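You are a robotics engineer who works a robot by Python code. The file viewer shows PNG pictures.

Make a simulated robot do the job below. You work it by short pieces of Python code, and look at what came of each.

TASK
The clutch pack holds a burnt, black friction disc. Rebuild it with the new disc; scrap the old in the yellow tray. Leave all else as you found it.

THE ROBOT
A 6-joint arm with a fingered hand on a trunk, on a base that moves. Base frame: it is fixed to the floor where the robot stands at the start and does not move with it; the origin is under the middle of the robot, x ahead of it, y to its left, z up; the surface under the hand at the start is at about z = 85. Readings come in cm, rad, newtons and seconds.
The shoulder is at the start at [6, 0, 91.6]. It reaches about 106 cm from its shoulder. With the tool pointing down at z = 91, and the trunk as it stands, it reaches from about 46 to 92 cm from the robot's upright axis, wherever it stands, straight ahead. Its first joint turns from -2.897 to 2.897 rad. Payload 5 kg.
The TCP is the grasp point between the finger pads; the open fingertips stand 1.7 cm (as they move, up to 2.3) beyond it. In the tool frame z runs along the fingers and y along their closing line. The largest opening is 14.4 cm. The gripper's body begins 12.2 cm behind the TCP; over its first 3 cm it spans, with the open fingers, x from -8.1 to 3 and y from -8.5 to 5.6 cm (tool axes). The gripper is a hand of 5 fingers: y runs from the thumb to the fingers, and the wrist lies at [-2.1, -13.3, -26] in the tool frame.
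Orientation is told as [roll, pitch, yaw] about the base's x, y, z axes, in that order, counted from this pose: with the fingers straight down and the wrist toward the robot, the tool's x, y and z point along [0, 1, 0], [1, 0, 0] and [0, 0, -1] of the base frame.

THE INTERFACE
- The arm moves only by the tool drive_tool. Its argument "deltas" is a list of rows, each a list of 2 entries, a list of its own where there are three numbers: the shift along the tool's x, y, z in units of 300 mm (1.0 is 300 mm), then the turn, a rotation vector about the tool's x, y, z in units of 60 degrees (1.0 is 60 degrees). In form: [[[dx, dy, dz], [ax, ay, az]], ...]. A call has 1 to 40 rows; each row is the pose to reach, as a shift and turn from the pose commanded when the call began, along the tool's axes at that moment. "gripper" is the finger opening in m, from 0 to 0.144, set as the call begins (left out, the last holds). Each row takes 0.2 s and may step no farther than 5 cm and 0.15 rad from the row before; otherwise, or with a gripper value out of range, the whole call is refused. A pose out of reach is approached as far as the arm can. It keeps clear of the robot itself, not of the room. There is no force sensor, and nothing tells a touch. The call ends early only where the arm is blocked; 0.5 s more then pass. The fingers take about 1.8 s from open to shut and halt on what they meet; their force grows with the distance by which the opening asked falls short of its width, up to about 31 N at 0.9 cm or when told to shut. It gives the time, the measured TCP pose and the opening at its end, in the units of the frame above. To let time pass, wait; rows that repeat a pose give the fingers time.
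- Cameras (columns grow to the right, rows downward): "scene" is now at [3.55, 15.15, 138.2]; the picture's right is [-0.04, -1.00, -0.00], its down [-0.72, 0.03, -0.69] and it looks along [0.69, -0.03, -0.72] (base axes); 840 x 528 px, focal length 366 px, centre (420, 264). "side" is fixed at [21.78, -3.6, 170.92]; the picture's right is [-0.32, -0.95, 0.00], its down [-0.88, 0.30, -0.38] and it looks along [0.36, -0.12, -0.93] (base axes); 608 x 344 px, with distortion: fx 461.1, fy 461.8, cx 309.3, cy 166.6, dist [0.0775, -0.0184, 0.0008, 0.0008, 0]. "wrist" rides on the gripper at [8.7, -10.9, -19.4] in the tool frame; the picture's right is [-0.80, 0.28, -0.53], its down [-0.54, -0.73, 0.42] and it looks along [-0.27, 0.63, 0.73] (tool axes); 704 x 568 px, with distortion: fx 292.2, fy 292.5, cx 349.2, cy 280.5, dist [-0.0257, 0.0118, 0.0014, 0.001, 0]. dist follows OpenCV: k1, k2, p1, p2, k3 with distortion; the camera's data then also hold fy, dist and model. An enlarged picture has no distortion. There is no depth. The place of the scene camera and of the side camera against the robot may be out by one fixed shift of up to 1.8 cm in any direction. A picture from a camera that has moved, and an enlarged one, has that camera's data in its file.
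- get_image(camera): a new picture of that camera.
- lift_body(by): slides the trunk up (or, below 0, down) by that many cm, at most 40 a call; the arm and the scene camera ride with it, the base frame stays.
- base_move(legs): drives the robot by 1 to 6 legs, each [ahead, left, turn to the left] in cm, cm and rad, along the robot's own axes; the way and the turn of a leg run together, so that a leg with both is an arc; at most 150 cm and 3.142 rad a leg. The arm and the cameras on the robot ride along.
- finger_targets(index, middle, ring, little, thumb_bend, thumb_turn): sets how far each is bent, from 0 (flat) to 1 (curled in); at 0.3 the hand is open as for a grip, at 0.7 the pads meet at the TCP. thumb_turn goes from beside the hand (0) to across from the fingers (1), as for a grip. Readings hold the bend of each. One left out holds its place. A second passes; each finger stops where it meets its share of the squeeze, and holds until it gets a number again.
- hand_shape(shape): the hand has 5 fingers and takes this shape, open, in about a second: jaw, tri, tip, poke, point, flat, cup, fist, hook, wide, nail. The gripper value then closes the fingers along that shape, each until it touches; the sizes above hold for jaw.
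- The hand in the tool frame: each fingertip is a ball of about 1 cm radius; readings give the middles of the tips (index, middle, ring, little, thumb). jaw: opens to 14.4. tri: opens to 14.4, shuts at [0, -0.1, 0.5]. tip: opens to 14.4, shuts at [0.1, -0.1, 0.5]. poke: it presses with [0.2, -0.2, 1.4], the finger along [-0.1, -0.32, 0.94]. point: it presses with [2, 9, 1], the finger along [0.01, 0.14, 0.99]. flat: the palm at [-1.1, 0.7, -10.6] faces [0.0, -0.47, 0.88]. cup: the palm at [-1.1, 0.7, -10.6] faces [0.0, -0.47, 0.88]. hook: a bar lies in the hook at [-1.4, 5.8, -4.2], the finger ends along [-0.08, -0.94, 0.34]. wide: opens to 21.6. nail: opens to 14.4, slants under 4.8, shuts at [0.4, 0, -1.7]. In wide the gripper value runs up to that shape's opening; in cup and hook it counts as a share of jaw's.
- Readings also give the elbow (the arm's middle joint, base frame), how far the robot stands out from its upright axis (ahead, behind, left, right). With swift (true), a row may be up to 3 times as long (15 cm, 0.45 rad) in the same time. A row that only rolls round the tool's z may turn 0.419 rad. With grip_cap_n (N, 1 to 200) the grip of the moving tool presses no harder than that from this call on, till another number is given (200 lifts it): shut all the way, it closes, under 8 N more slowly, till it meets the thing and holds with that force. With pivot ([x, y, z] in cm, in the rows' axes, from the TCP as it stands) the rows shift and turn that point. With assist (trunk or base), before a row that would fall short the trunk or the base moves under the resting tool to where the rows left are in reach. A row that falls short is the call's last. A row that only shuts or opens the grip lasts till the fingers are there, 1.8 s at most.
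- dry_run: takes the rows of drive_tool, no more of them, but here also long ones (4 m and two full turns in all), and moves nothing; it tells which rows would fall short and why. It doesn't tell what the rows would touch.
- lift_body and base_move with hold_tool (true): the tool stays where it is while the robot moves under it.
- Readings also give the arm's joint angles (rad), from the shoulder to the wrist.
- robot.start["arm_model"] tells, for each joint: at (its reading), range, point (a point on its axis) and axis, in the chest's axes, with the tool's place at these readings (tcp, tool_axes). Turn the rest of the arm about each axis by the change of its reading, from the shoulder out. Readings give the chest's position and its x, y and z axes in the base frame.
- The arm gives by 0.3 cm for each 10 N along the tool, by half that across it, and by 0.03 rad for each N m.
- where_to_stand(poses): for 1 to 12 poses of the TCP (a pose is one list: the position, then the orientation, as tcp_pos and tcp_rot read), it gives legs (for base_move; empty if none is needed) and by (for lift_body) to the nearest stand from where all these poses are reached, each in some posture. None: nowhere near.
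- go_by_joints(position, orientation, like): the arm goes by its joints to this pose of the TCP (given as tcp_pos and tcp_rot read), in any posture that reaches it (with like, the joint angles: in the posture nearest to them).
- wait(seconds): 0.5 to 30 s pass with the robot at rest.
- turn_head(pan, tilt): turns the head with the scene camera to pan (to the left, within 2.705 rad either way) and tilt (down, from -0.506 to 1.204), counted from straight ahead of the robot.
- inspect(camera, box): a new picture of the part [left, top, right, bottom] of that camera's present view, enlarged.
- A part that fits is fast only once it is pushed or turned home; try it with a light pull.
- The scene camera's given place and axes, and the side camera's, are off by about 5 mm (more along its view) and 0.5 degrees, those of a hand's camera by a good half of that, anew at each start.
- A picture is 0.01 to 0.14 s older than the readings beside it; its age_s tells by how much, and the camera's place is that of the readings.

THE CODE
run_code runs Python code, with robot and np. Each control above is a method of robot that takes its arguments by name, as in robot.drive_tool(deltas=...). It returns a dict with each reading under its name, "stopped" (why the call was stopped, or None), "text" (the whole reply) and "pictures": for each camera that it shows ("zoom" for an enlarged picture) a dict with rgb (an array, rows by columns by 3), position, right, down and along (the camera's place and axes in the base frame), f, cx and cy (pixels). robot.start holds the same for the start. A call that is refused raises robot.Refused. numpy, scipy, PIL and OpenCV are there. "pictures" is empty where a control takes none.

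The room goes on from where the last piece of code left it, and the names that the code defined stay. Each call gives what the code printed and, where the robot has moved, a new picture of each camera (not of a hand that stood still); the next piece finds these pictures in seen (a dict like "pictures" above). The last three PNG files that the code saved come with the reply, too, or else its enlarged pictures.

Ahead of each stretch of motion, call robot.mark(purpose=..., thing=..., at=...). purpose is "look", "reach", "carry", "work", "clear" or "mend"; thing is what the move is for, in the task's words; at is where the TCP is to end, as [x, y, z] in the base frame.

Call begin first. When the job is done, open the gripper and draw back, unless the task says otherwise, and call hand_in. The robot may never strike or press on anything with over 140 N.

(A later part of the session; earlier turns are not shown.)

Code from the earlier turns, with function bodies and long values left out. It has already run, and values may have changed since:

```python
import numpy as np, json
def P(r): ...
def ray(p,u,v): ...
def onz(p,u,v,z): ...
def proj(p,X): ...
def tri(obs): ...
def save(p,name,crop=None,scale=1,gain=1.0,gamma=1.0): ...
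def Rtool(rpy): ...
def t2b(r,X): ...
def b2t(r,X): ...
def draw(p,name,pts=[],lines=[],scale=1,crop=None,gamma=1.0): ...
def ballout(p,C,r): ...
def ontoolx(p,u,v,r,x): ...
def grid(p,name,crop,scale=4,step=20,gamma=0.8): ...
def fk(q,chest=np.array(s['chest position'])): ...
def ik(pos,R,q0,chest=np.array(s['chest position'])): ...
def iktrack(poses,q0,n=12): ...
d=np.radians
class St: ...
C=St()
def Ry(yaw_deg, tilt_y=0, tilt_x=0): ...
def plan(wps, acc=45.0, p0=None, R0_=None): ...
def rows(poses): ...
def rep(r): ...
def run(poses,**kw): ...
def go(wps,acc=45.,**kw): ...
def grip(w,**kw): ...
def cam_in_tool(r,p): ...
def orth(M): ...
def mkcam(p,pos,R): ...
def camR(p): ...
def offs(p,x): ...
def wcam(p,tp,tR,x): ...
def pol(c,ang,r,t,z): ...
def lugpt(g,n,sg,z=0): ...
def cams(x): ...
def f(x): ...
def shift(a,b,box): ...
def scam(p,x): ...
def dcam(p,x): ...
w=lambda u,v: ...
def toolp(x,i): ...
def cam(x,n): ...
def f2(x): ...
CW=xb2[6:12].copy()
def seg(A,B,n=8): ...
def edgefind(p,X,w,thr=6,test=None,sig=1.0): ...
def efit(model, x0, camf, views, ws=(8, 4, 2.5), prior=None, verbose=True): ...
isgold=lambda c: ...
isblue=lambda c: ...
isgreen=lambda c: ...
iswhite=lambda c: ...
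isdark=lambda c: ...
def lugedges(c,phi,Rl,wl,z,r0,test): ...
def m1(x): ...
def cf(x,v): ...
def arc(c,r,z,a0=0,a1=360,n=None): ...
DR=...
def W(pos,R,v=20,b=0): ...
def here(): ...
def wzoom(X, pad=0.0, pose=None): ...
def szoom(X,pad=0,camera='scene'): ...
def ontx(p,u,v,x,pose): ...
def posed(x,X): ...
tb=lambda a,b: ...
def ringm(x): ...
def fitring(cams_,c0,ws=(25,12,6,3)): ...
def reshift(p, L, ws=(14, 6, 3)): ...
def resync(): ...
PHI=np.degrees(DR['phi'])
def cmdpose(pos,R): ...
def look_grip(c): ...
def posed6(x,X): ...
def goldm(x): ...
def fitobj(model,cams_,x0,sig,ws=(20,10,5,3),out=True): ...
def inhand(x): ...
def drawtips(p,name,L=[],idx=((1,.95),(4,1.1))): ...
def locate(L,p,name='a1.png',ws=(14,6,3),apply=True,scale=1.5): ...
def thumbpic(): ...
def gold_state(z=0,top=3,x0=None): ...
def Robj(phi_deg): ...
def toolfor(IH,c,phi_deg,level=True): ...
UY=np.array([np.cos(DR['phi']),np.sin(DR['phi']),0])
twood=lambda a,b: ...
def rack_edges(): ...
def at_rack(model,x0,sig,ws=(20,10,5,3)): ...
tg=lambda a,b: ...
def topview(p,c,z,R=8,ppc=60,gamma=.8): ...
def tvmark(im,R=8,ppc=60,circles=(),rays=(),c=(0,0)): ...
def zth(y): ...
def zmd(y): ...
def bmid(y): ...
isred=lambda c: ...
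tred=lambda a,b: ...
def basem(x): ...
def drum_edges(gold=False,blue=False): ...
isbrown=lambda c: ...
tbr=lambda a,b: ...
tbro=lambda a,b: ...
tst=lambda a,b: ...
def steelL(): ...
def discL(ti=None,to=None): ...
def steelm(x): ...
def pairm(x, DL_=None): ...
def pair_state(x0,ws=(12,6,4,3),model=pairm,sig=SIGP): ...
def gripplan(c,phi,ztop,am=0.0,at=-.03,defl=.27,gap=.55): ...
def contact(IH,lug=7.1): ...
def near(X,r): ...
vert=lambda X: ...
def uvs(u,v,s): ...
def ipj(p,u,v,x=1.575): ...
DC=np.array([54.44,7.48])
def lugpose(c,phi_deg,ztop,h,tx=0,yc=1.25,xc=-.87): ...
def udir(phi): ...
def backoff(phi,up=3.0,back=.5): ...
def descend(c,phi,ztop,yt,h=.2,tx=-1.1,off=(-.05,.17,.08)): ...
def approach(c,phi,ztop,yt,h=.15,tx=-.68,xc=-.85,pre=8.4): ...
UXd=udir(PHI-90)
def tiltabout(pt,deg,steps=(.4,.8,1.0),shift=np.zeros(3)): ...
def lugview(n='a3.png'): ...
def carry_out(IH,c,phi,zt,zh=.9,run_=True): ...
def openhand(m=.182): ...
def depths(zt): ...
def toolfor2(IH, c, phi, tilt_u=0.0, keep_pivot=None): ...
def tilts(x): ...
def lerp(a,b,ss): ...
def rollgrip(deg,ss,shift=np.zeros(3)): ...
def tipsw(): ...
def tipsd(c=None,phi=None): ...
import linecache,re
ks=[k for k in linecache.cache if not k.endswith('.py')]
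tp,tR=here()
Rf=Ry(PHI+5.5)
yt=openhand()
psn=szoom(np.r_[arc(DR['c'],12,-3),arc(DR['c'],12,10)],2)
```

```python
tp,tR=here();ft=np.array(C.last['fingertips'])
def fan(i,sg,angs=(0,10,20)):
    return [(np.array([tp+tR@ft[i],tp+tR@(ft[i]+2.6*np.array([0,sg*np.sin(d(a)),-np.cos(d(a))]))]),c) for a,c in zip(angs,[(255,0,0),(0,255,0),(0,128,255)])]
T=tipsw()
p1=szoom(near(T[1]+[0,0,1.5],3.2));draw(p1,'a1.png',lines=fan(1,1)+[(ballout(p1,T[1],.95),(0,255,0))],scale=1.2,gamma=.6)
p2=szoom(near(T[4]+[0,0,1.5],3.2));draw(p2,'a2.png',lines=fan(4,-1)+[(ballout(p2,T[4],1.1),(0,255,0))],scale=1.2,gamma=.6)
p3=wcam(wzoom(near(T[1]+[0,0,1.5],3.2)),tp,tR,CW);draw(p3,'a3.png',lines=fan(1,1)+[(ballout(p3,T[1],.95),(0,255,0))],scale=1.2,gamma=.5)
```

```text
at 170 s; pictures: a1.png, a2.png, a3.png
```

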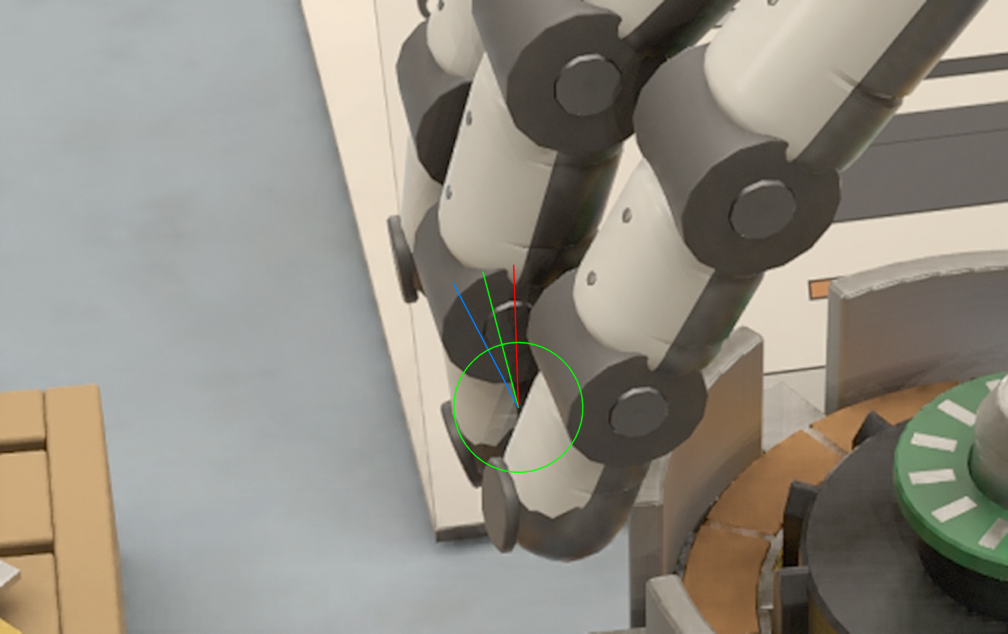

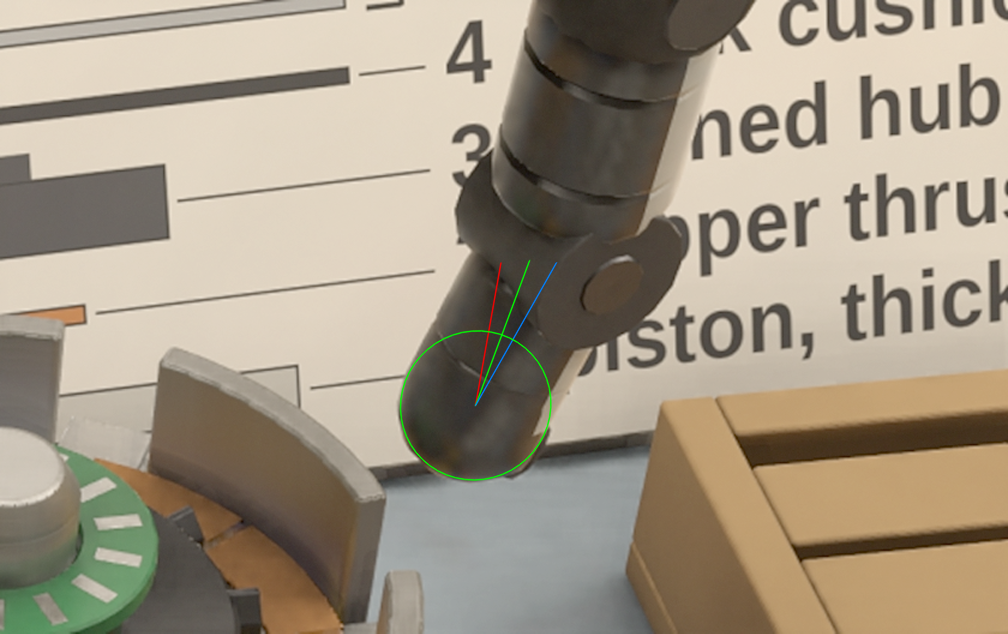

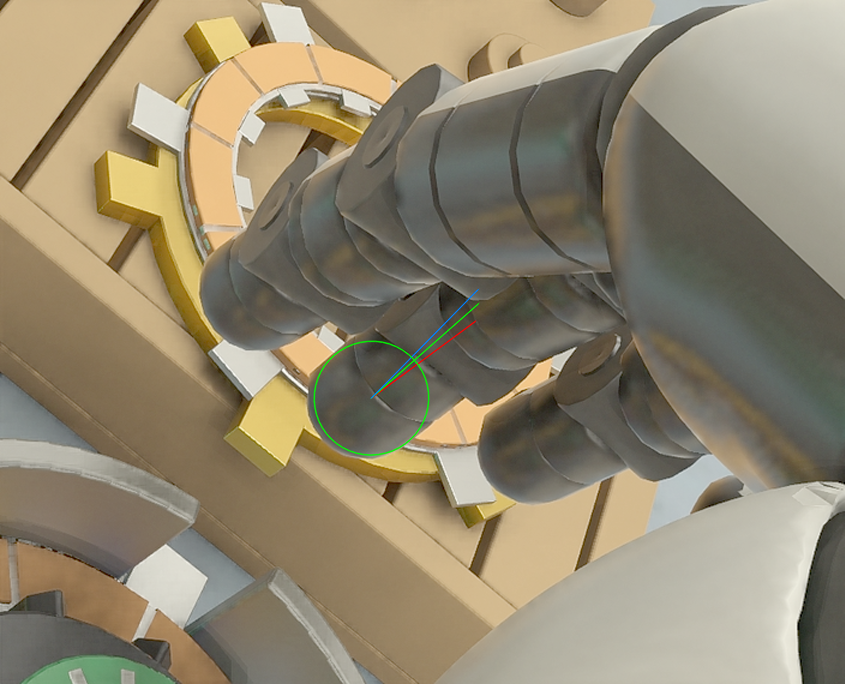

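```python
rep(robot.finger_targets(middle=0.148));yt=C.last['fingertips'][4][1]
TH=lambda yt:np.array([0.0,yt,0.42])
def grippose(c,phi,zth,al,yt,tx=0.,lat=0.):
    # thumb ball (at rest) at 'al' along the grip axis from c, height zth
    R=Ry(phi+6.0,0,tx);u=udir(phi);v=np.cross([0,0,1],u)
    return np.r_[c[:2],zth]+u*al+v*lat-R@TH(yt),R
robot.mark(purpose='reach',thing='steel plate with friction disc',at=list(map(float,grippose(DC,PHI,91.56,-8.2,yt)[0])))
C.off=np.array([.03,.13,.02])
pre,R=grippose(DC,PHI,91.56,-8.5,yt);tch,_=grippose(DC,PHI,91.56,-8.25,yt)
print(pre,tch)
go([W(pre+[0,0,2.6],R,12,1.0),W(pre+[0,0,.1],R,8,.25),W(tch,R,3)],acc=30)
x0=np.r_[DC[0],DC[1]+.1,92.0,0,0,d(PHI),0.05,-.16,0.02]
xp,IH=pair_state(x0,ws=(12,6,4,3));tipsd()
```

```text
t 171.2 stopped None cmd [54.32   4.746 97.237] read [54.26, 4.97, 97.15] dpos [-0.06   0.224 -0.087] drot(mrad) [-2.555  8.047  4.227] w 15.49
  tips [[1.37, 12.02, -1.8], [-1.63, 12.07, -0.54], [-4.34, 11.75, -1.6], [-6.76, 9.35, -3.55], [0.01, -4.76, 0.51]] bend [0.11, 0.14, 0.12, 0.17, 0.32, 1.0] q [0.143, 0.243, 0.0, 1.459, -0.096, 2.061, -2.635] chest [0.14, 0.07, 91.54]
[54.382  3.682 91.98 ] [54.353  3.93  91.98 ]
t 172.6 stopped None cmd [54.323  3.8   91.96 ] read [54.32, 3.99, 92.16] dpos [-0.003  0.19   0.2  ] drot(mrad) [-3.327  2.051  0.507] w 15.49
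  tips [[1.37, 12.02, -1.8], [-1.63, 12.07, -0.54], [-4.34, 11.75, -1.6], [-6.76, 9.35, -3.55], [0.01, -4.76, 0.51]] bend [0.11, 0.14, 0.12, 0.17, 0.15, 1.0] q [0.159, 0.26, 0.0, 1.562, -0.031, 1.922, -2.646] chest [0.14, 0.07, 91.54]
n 149 med 0.31 inl 0.89
tool corr [0.002 0.058 0.085] [ 2.149  2.457 -0.005] off [0.032 0.188 0.105] offR [ 1.822  3.512 -1.495]
n 31 med 0.8 inl 0.97
shift [ 3.547 -1.947]
n 245 med 0.38 inl 0.9
obj [54.391  7.592 92.006] tilt [-0.087  0.06 ] yaw 96.62489218417006 in tool [-0.811  3.512  0.057]
disc offset [ 0.057 -0.163] dyaw 1.6635054952479191
mid along 8.72 lateral(+front) 0.09 z 92.59
thumb along -8.20 lateral(+front) 0.02 z 91.56
at 173 s; pictures: scene, wrist, side, a1.png, a2.png
```

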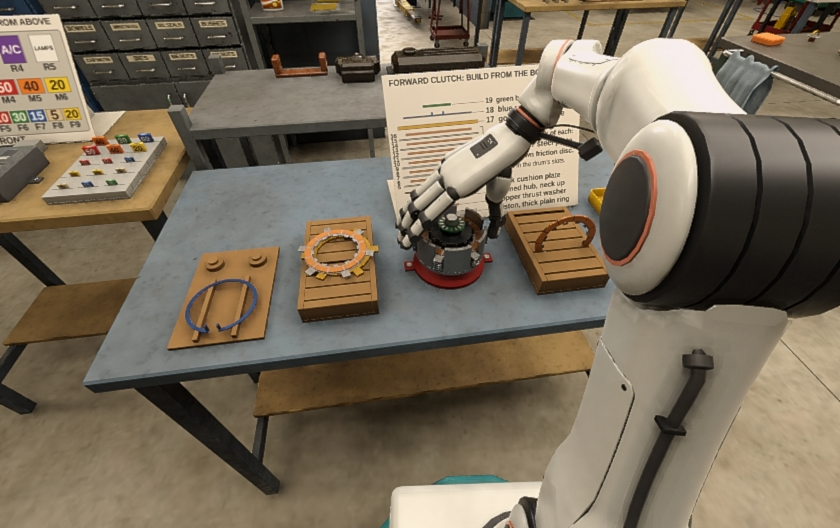

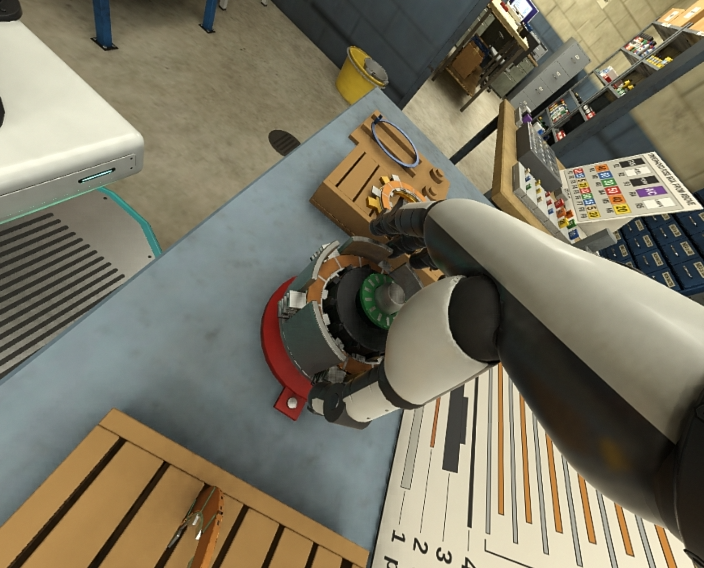

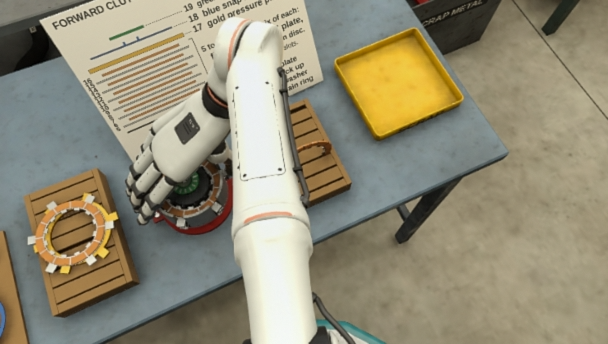

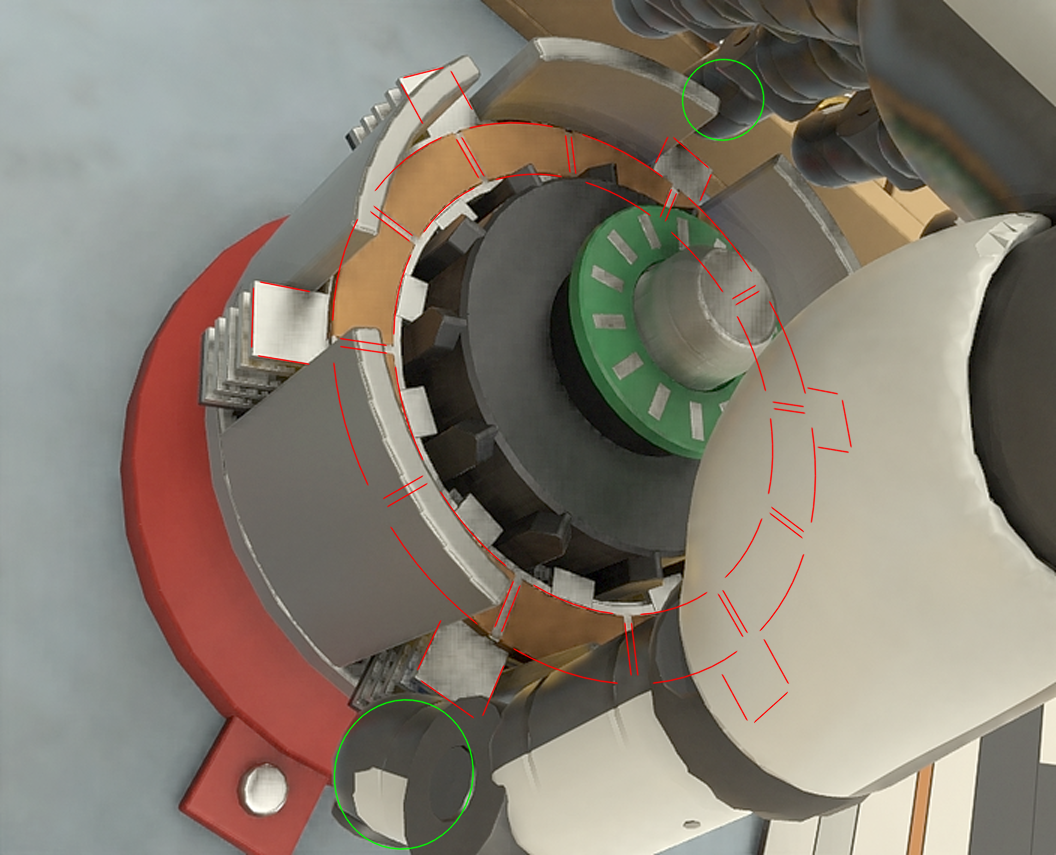

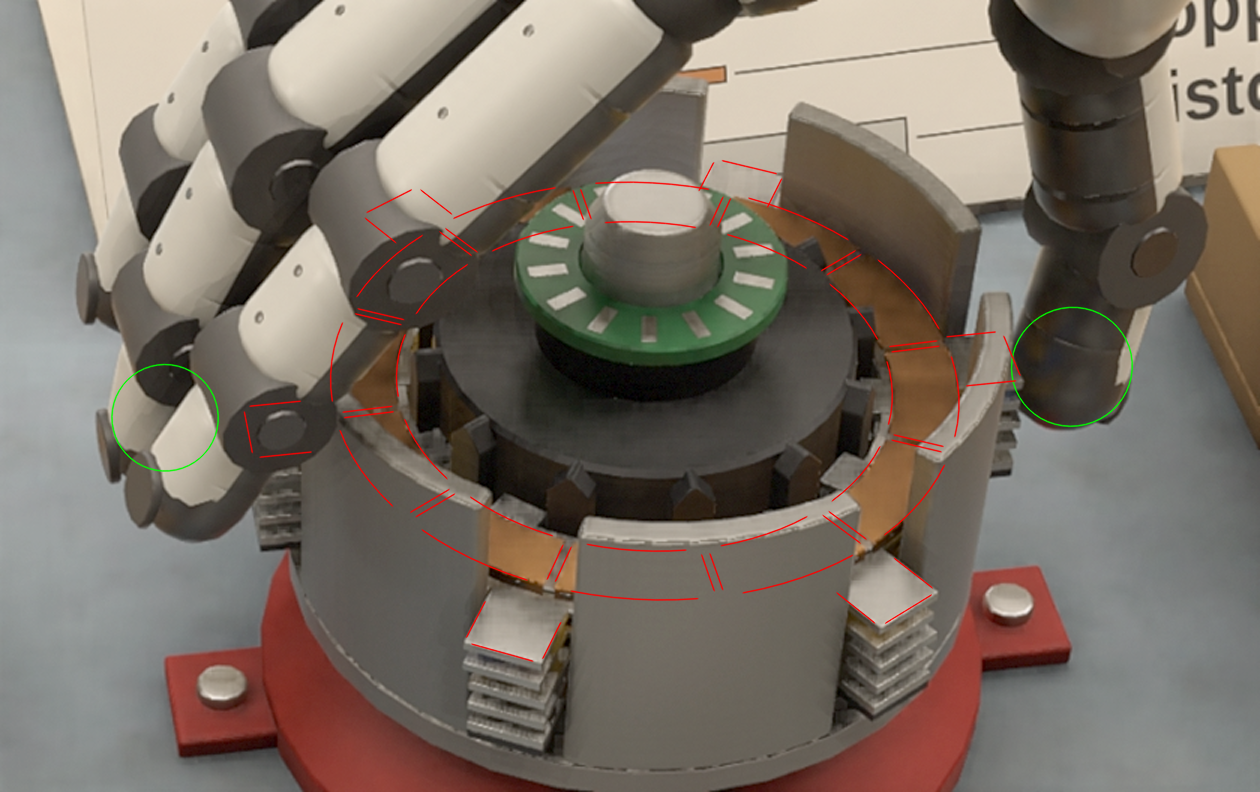

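```python
rep(robot.finger_targets(middle=0.29))
x0=np.r_[DC[0],DC[1]-.1,92.0,0,0,d(PHI),0.05,-.0,0.02]
xp,IH=pair_state(x0,ws=(12,6,4,3));tipsd();contact(IH)
```

```text
t 173.8 stopped None cmd [54.323  3.8   91.96 ] read [54.14, 4.36, 92.25] dpos [-0.183  0.56   0.29 ] drot(mrad) [ 9.473 -0.214  2.521] w 15.75
  tips [[1.37, 12.02, -1.8], [-1.57, 10.31, 0.34], [-4.34, 11.75, -1.6], [-6.76, 9.35, -3.55], [0.03, -4.96, 0.54]] bend [0.11, 0.21, 0.12, 0.17, 0.14, 1.0] q [0.159, 0.26, 0.0, 1.564, -0.023, 1.925, -2.651] chest [0.13, 0.13, 91.54]
n 132 med 0.21 inl 0.9
tool corr [-0.082  0.334  0.144] [ 0.908  1.608 -0.033] off [-0.05   0.522  0.249] offR [13.38   0.38   0.483]
n 31 med 0.52 inl 0.81
shift [ 5.453 -2.849]
n 221 med 0.43 inl 0.85
obj [54.392  7.399 92.004] tilt [-0.094  0.288] yaw 96.89031528307954 in tool [-0.782  2.976  0.24 ]
disc offset [ 0.019 -0.022] dyaw 1.0402161277643653
mid along 7.30 lateral(+front) 0.03 z 91.98
thumb along -8.05 lateral(+front) 0.05 z 91.62
mid from lug end 0.28 lateral -0.06 above top -0.02
thumb from lug end 0.87 lateral 0.02 above top -0.39
at 174 s; pictures: scene, wrist, side, a1.png, a2.png
```

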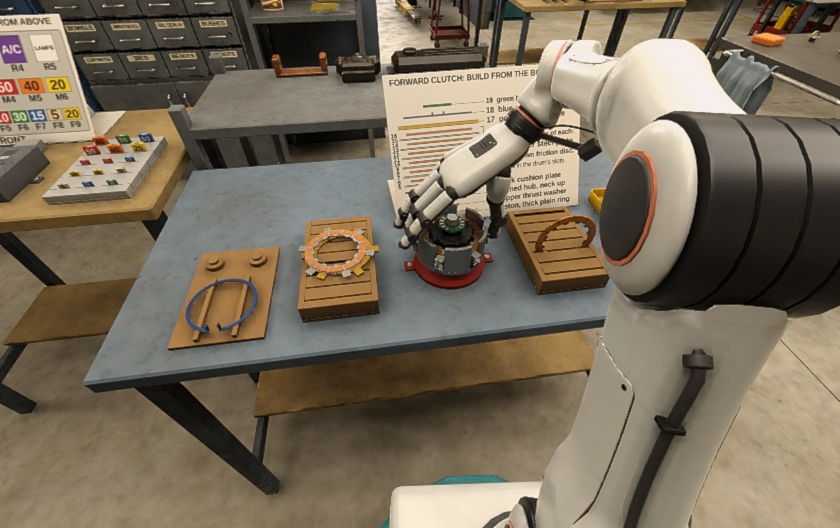

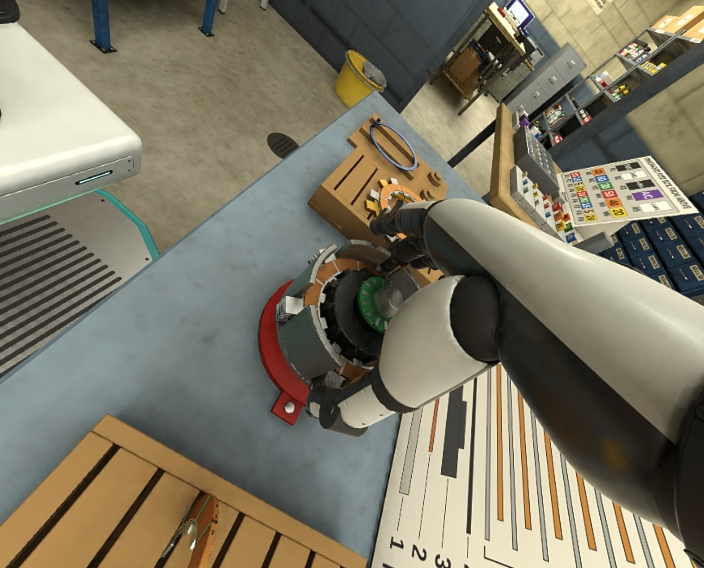

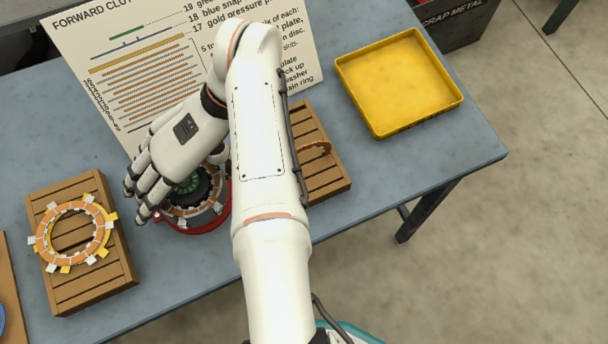

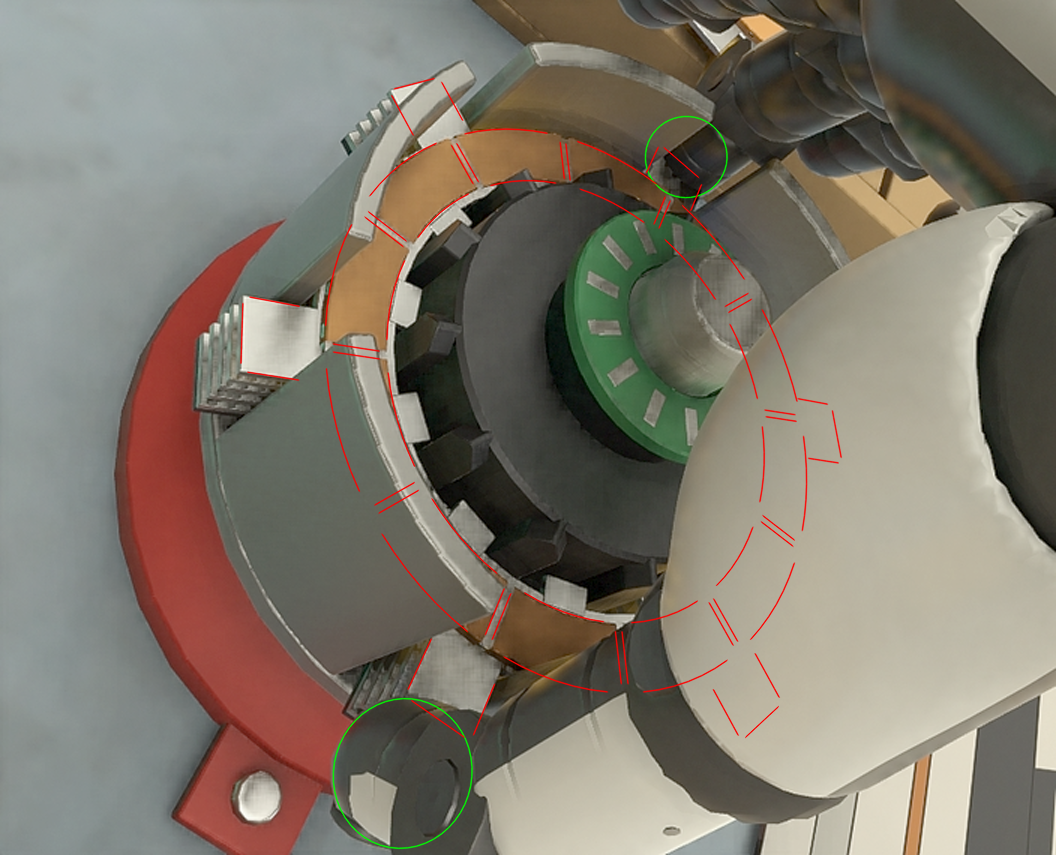

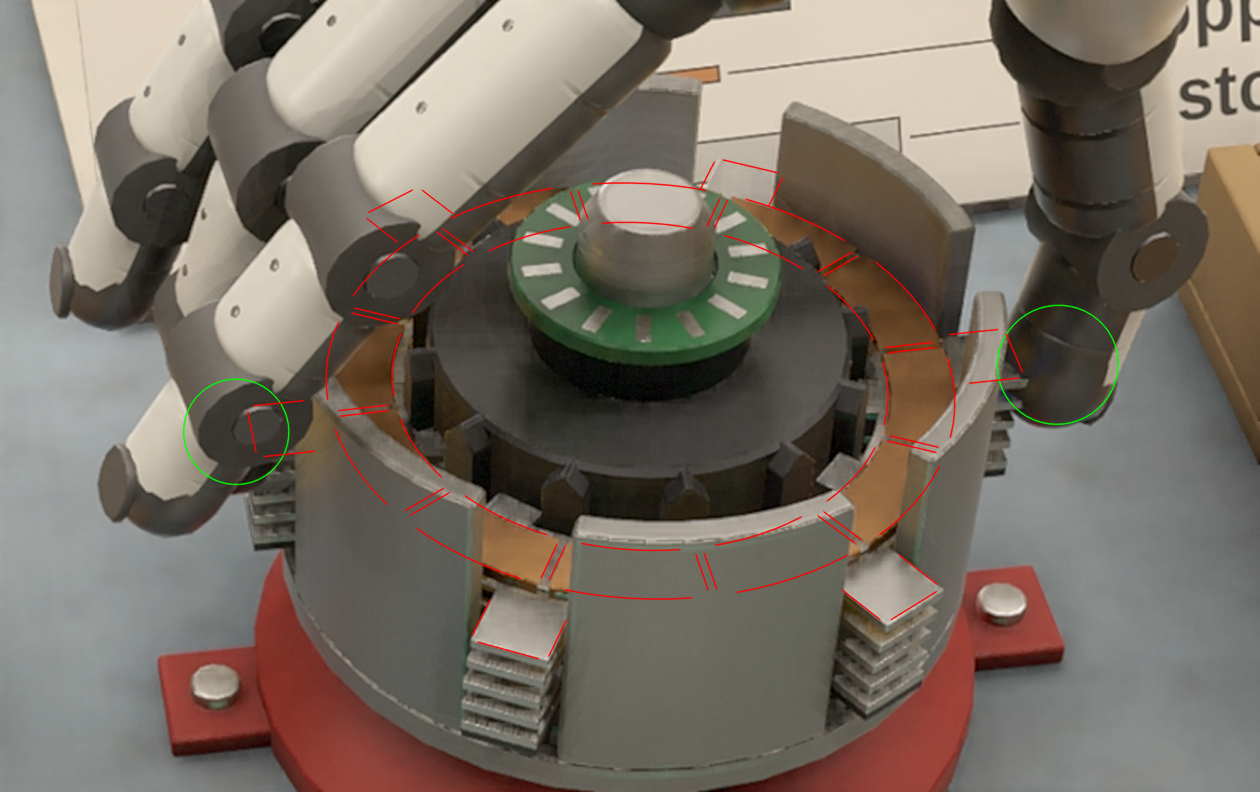

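```python
def meas(x0=None,ws=(10,5,3)):
    global xp,IH
    x0=xp.copy() if x0 is None else x0
    xp,IH=pair_state(x0,ws=ws);tipsd();contact(IH);tu,pv=tilts(xp)
    q=np.r_[xp[:2]-DC[:2],0];print('plate along %.2f lateral(+front) %.2f tilt_u %.1f pivot %.1f span %.2f'%(q@UY,-q@UXd,tu,pv,np.linalg.norm(np.subtract(C.last['fingertips'][1],C.last['fingertips'][4]))))
robot.mark(purpose='work',thing='steel plate with friction disc',at=list(map(float,C.p+UY*.95)))
run([(C.p+UY*.95*s,C.R) for s in(.4,.8,1.)])
C.off=np.array([0.,.19,.12])
meas()
```

```text
t 174.9 stopped None cmd [54.213  4.744 91.96 ] read [54.15, 4.89, 92.14] dpos [-0.063  0.146  0.18 ] drot(mrad) [4.916 1.836 0.521] w 16.11
  tips [[1.37, 12.02, -1.8], [-1.65, 9.86, 0.51], [-4.34, 11.75, -1.6], [-6.76, 9.35, -3.55], [0.1, -5.42, 0.41]] bend [0.11, 0.23, 0.12, 0.17, 0.12, 1.0] q [0.145, 0.253, 0.0, 1.573, -0.014, 1.909, -2.632] chest [0.13, 0.05, 91.54]
n 153 med 0.32 inl 0.9
tool corr [ 0.019 -0.022 -0.001] [1.003 2.812 0.029] off [0.019 0.168 0.119] offR [ 8.919  3.643 -1.455]
n 34 med 0.61 inl 0.82
shift [ 1.322 -2.149]
n 259 med 0.45 inl 0.88
obj [54.427  7.474 91.99 ] tilt [-0.411  0.167] yaw 96.26755345403093 in tool [-0.741  2.46   0.106]
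disc offset [0.017 0.022] dyaw 1.2686560324534333
mid along 7.45 lateral(+front) -0.15 z 91.63
thumb along -7.93 lateral(+front) 0.05 z 91.64
mid from lug end 0.36 lateral -0.11 above top -0.31
thumb from lug end 0.82 lateral -0.01 above top -0.40
plate along -0.00 lateral(+front) 0.01 tilt_u -0.4 pivot 0.2 span 15.38
at 175 s; pictures: scene, wrist, side, a1.png, a2.png
```

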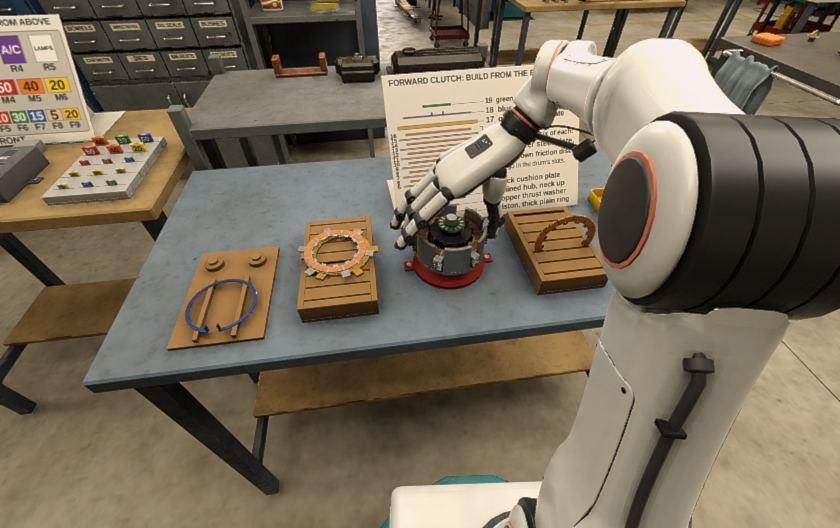

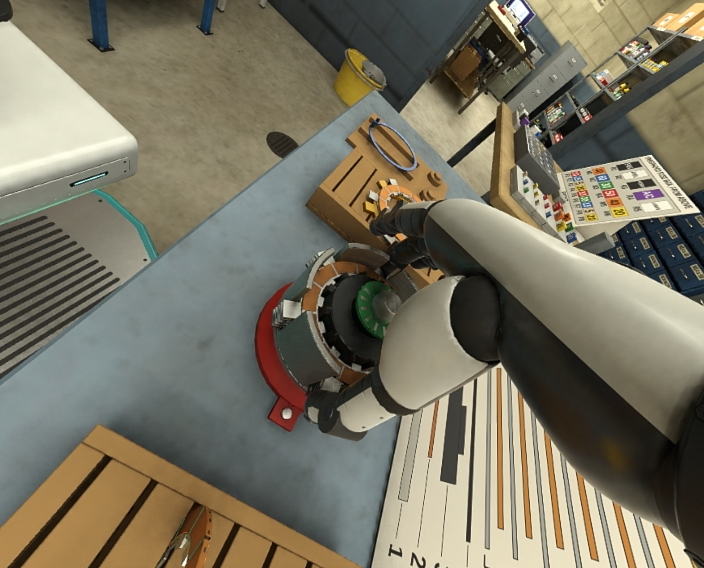

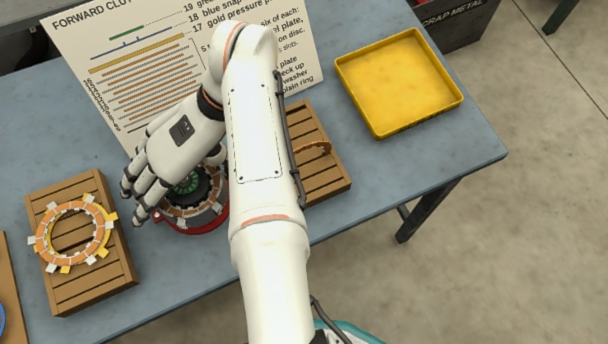

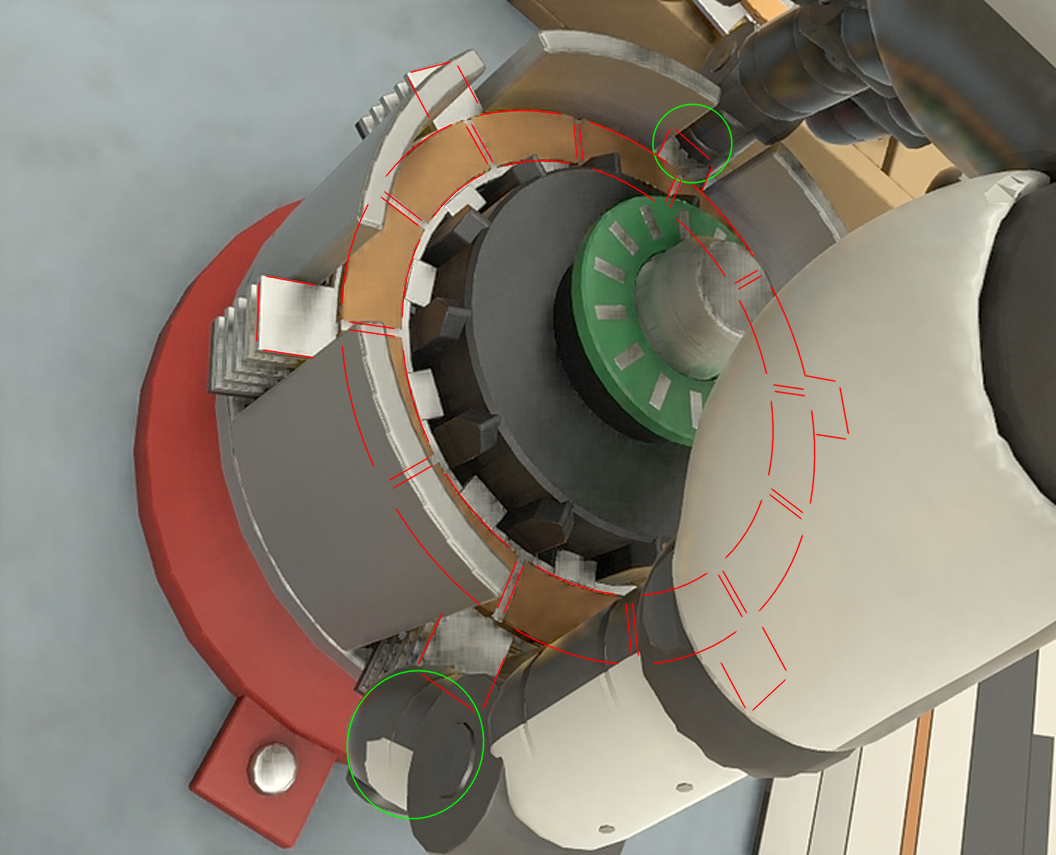

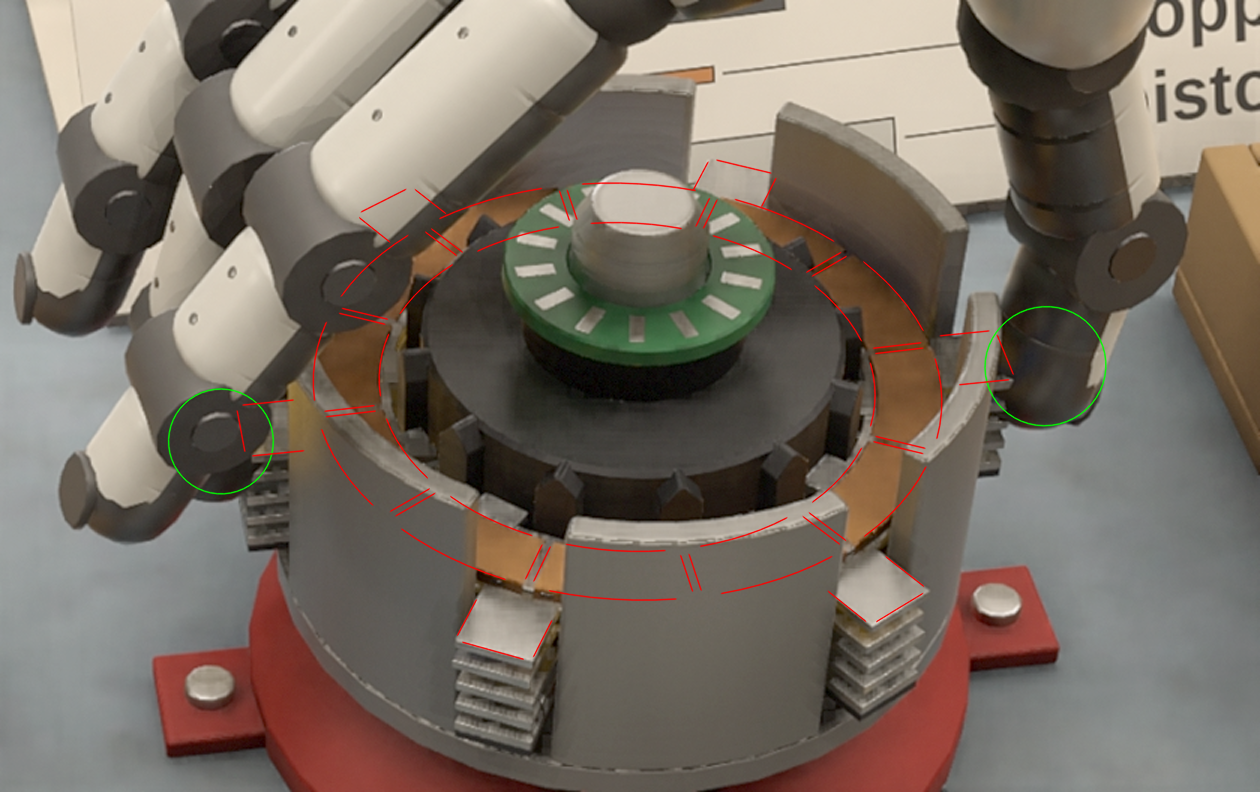

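```python
robot.mark(purpose='carry',thing='steel plate with friction disc',at=[54.3,4.9,92.6])
run([(C.p+(np.array([0,0,.55])+UY*.04)*s,C.R) for s in(.3,.65,1.)])
C.off=np.array([0.,.17,.02]);x0=xp.copy();x0[2]+=.3
meas(x0)
```

```text
t 175.8 stopped None cmd [54.209  4.783 92.51 ] read [54.13, 5.01, 92.56] dpos [-0.079  0.227  0.05 ] drot(mrad) [-2.675 -0.878  0.524] w 16.1
  tips [[1.37, 12.02, -1.8], [-1.65, 9.86, 0.51], [-4.34, 11.75, -1.6], [-6.76, 9.35, -3.55], [0.1, -5.42, 0.41]] bend [0.11, 0.23, 0.12, 0.17, 0.12, 1.0] q [0.143, 0.25, 0.0, 1.567, -0.021, 1.915, -2.627] chest [0.14, 0.08, 91.53]
n 157 med 0.34 inl 0.92
tool corr [ 0.005  0.013 -0.13 ] [2.753 6.831 0.01 ] off [ 0.005  0.183 -0.11 ] offR [ 3.071  4.957 -1.473]
n 40 med 0.51 inl 0.92
shift [ 4.375 -1.711]
n 299 med 0.39 inl 0.93
obj [54.439  7.535 92.21 ] tilt [-1.231 -2.015] yaw 96.25168622331148 in tool [-0.773  2.46   0.192]
disc offset [0.014 0.003] dyaw 1.1682440984513913
mid along 7.51 lateral(+front) -0.13 z 91.89
thumb along -7.87 lateral(+front) 0.07 z 91.99
mid from lug end 0.36 lateral -0.07 above top -0.13
thumb from lug end 0.82 lateral 0.03 above top -0.42
plate along 0.05 lateral(+front) -0.01 tilt_u -1.4 pivot -1.9 span 15.38
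at 176 s; pictures: scene, wrist, side, a1.png, a2.png
```

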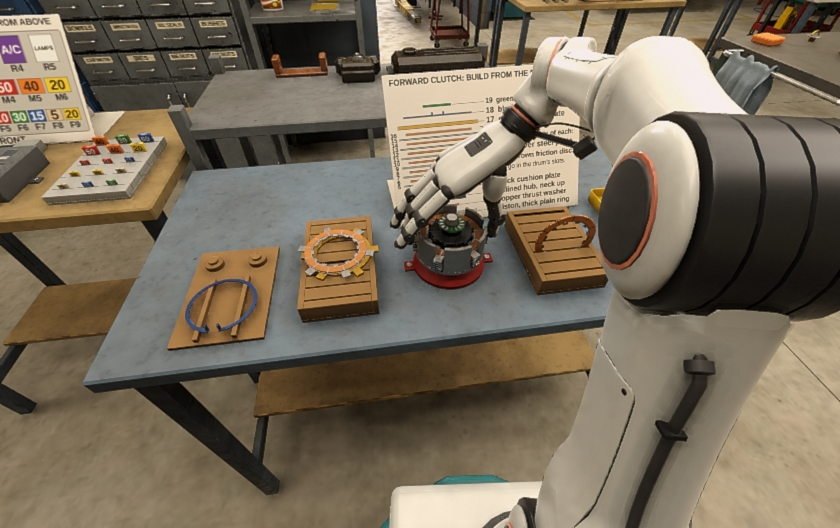

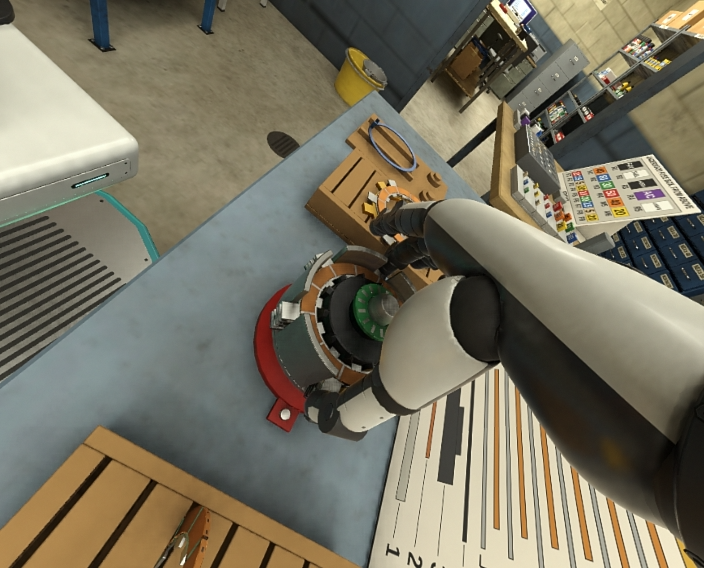

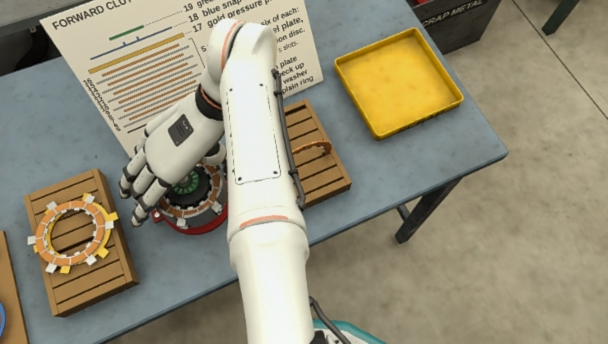

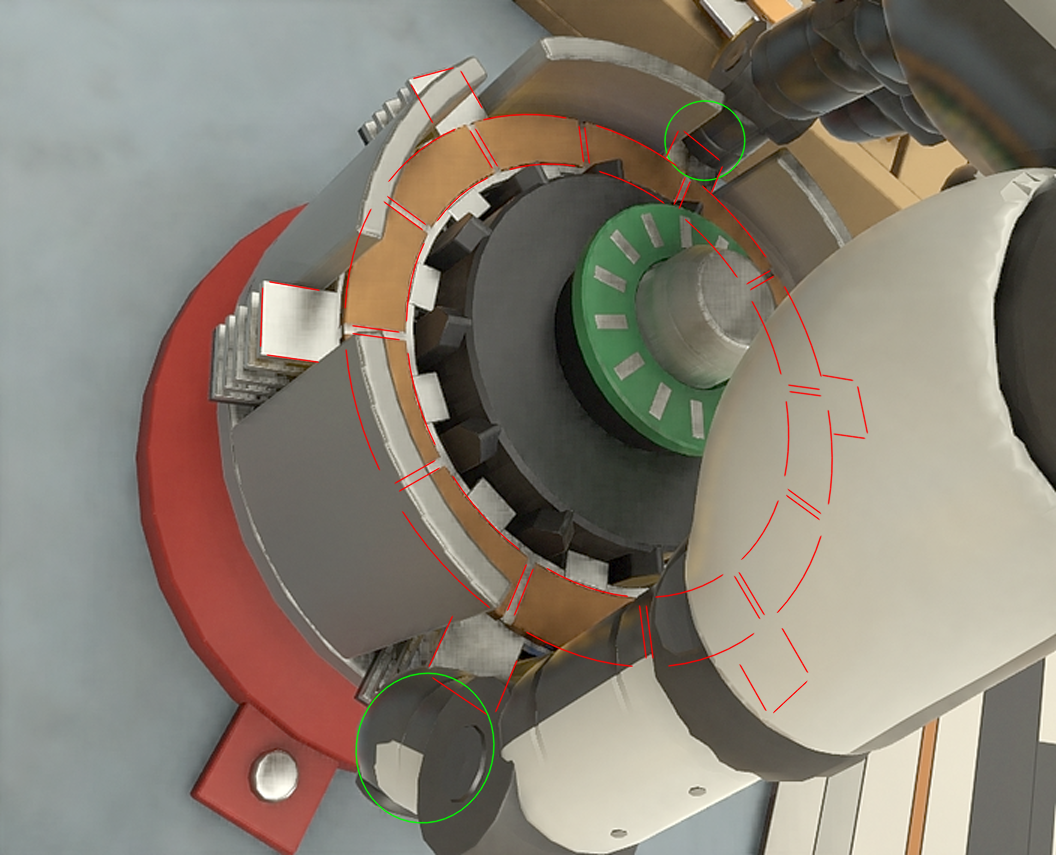

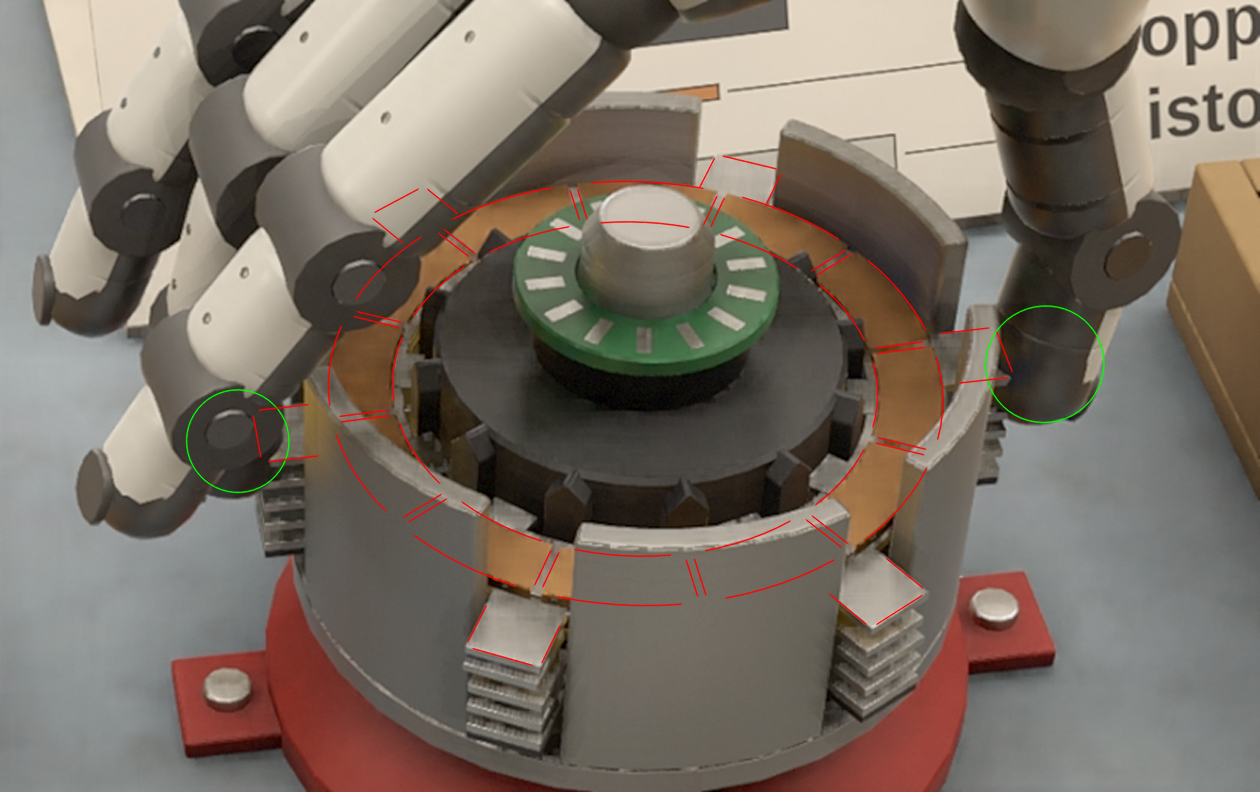

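```python
run([(C.p+(np.array([0,0,.5])-UY*.03)*s,C.R) for s in(.3,.65,1.)])
x0=xp.copy();x0[2]+=.4
meas(x0)
```

```text
t 176.7 stopped None cmd [54.212  4.753 93.01 ] read [54.13, 4.98, 93.09] dpos [-0.082  0.227  0.08 ] drot(mrad) [-1.916  0.318 -2.482] w 16.08
  tips [[1.37, 12.02, -1.8], [-1.7, 9.68, 0.43], [-4.34, 11.75, -1.6], [-6.76, 9.35, -3.55], [0.1, -5.34, 0.36]] bend [0.11, 0.23, 0.12, 0.17, 0.12, 1.0] q [0.141, 0.25, 0.0, 1.555, -0.03, 1.929, -2.627] chest [0.15, 0.08, 91.53]
n 155 med 0.32 inl 0.95
tool corr [ 0.063  0.024 -0.024] [ 0.211  5.995 -0.018] off [ 0.068  0.207 -0.134] offR [ 1.283  5.32  -4.503]
n 49 med 0.38 inl 0.94
shift [ 4.608 -1.448]
n 386 med 0.42 inl 0.89
obj [54.503  7.527 92.709] tilt [-1.653 -1.095] yaw 96.17689585039197 in tool [-0.762  2.461  0.165]
disc offset [0.007 0.005] dyaw 1.238667552320722
mid along 7.31 lateral(+front) -0.30 z 92.43
thumb along -7.81 lateral(+front) 0.03 z 92.53
mid from lug end 0.18 lateral -0.16 above top -0.05
thumb from lug end 0.74 lateral 0.03 above top -0.42
plate along 0.04 lateral(+front) -0.07 tilt_u -1.8 pivot -0.9 span 15.13
at 177 s; pictures: scene, wrist, side, a1.png, a2.png
```

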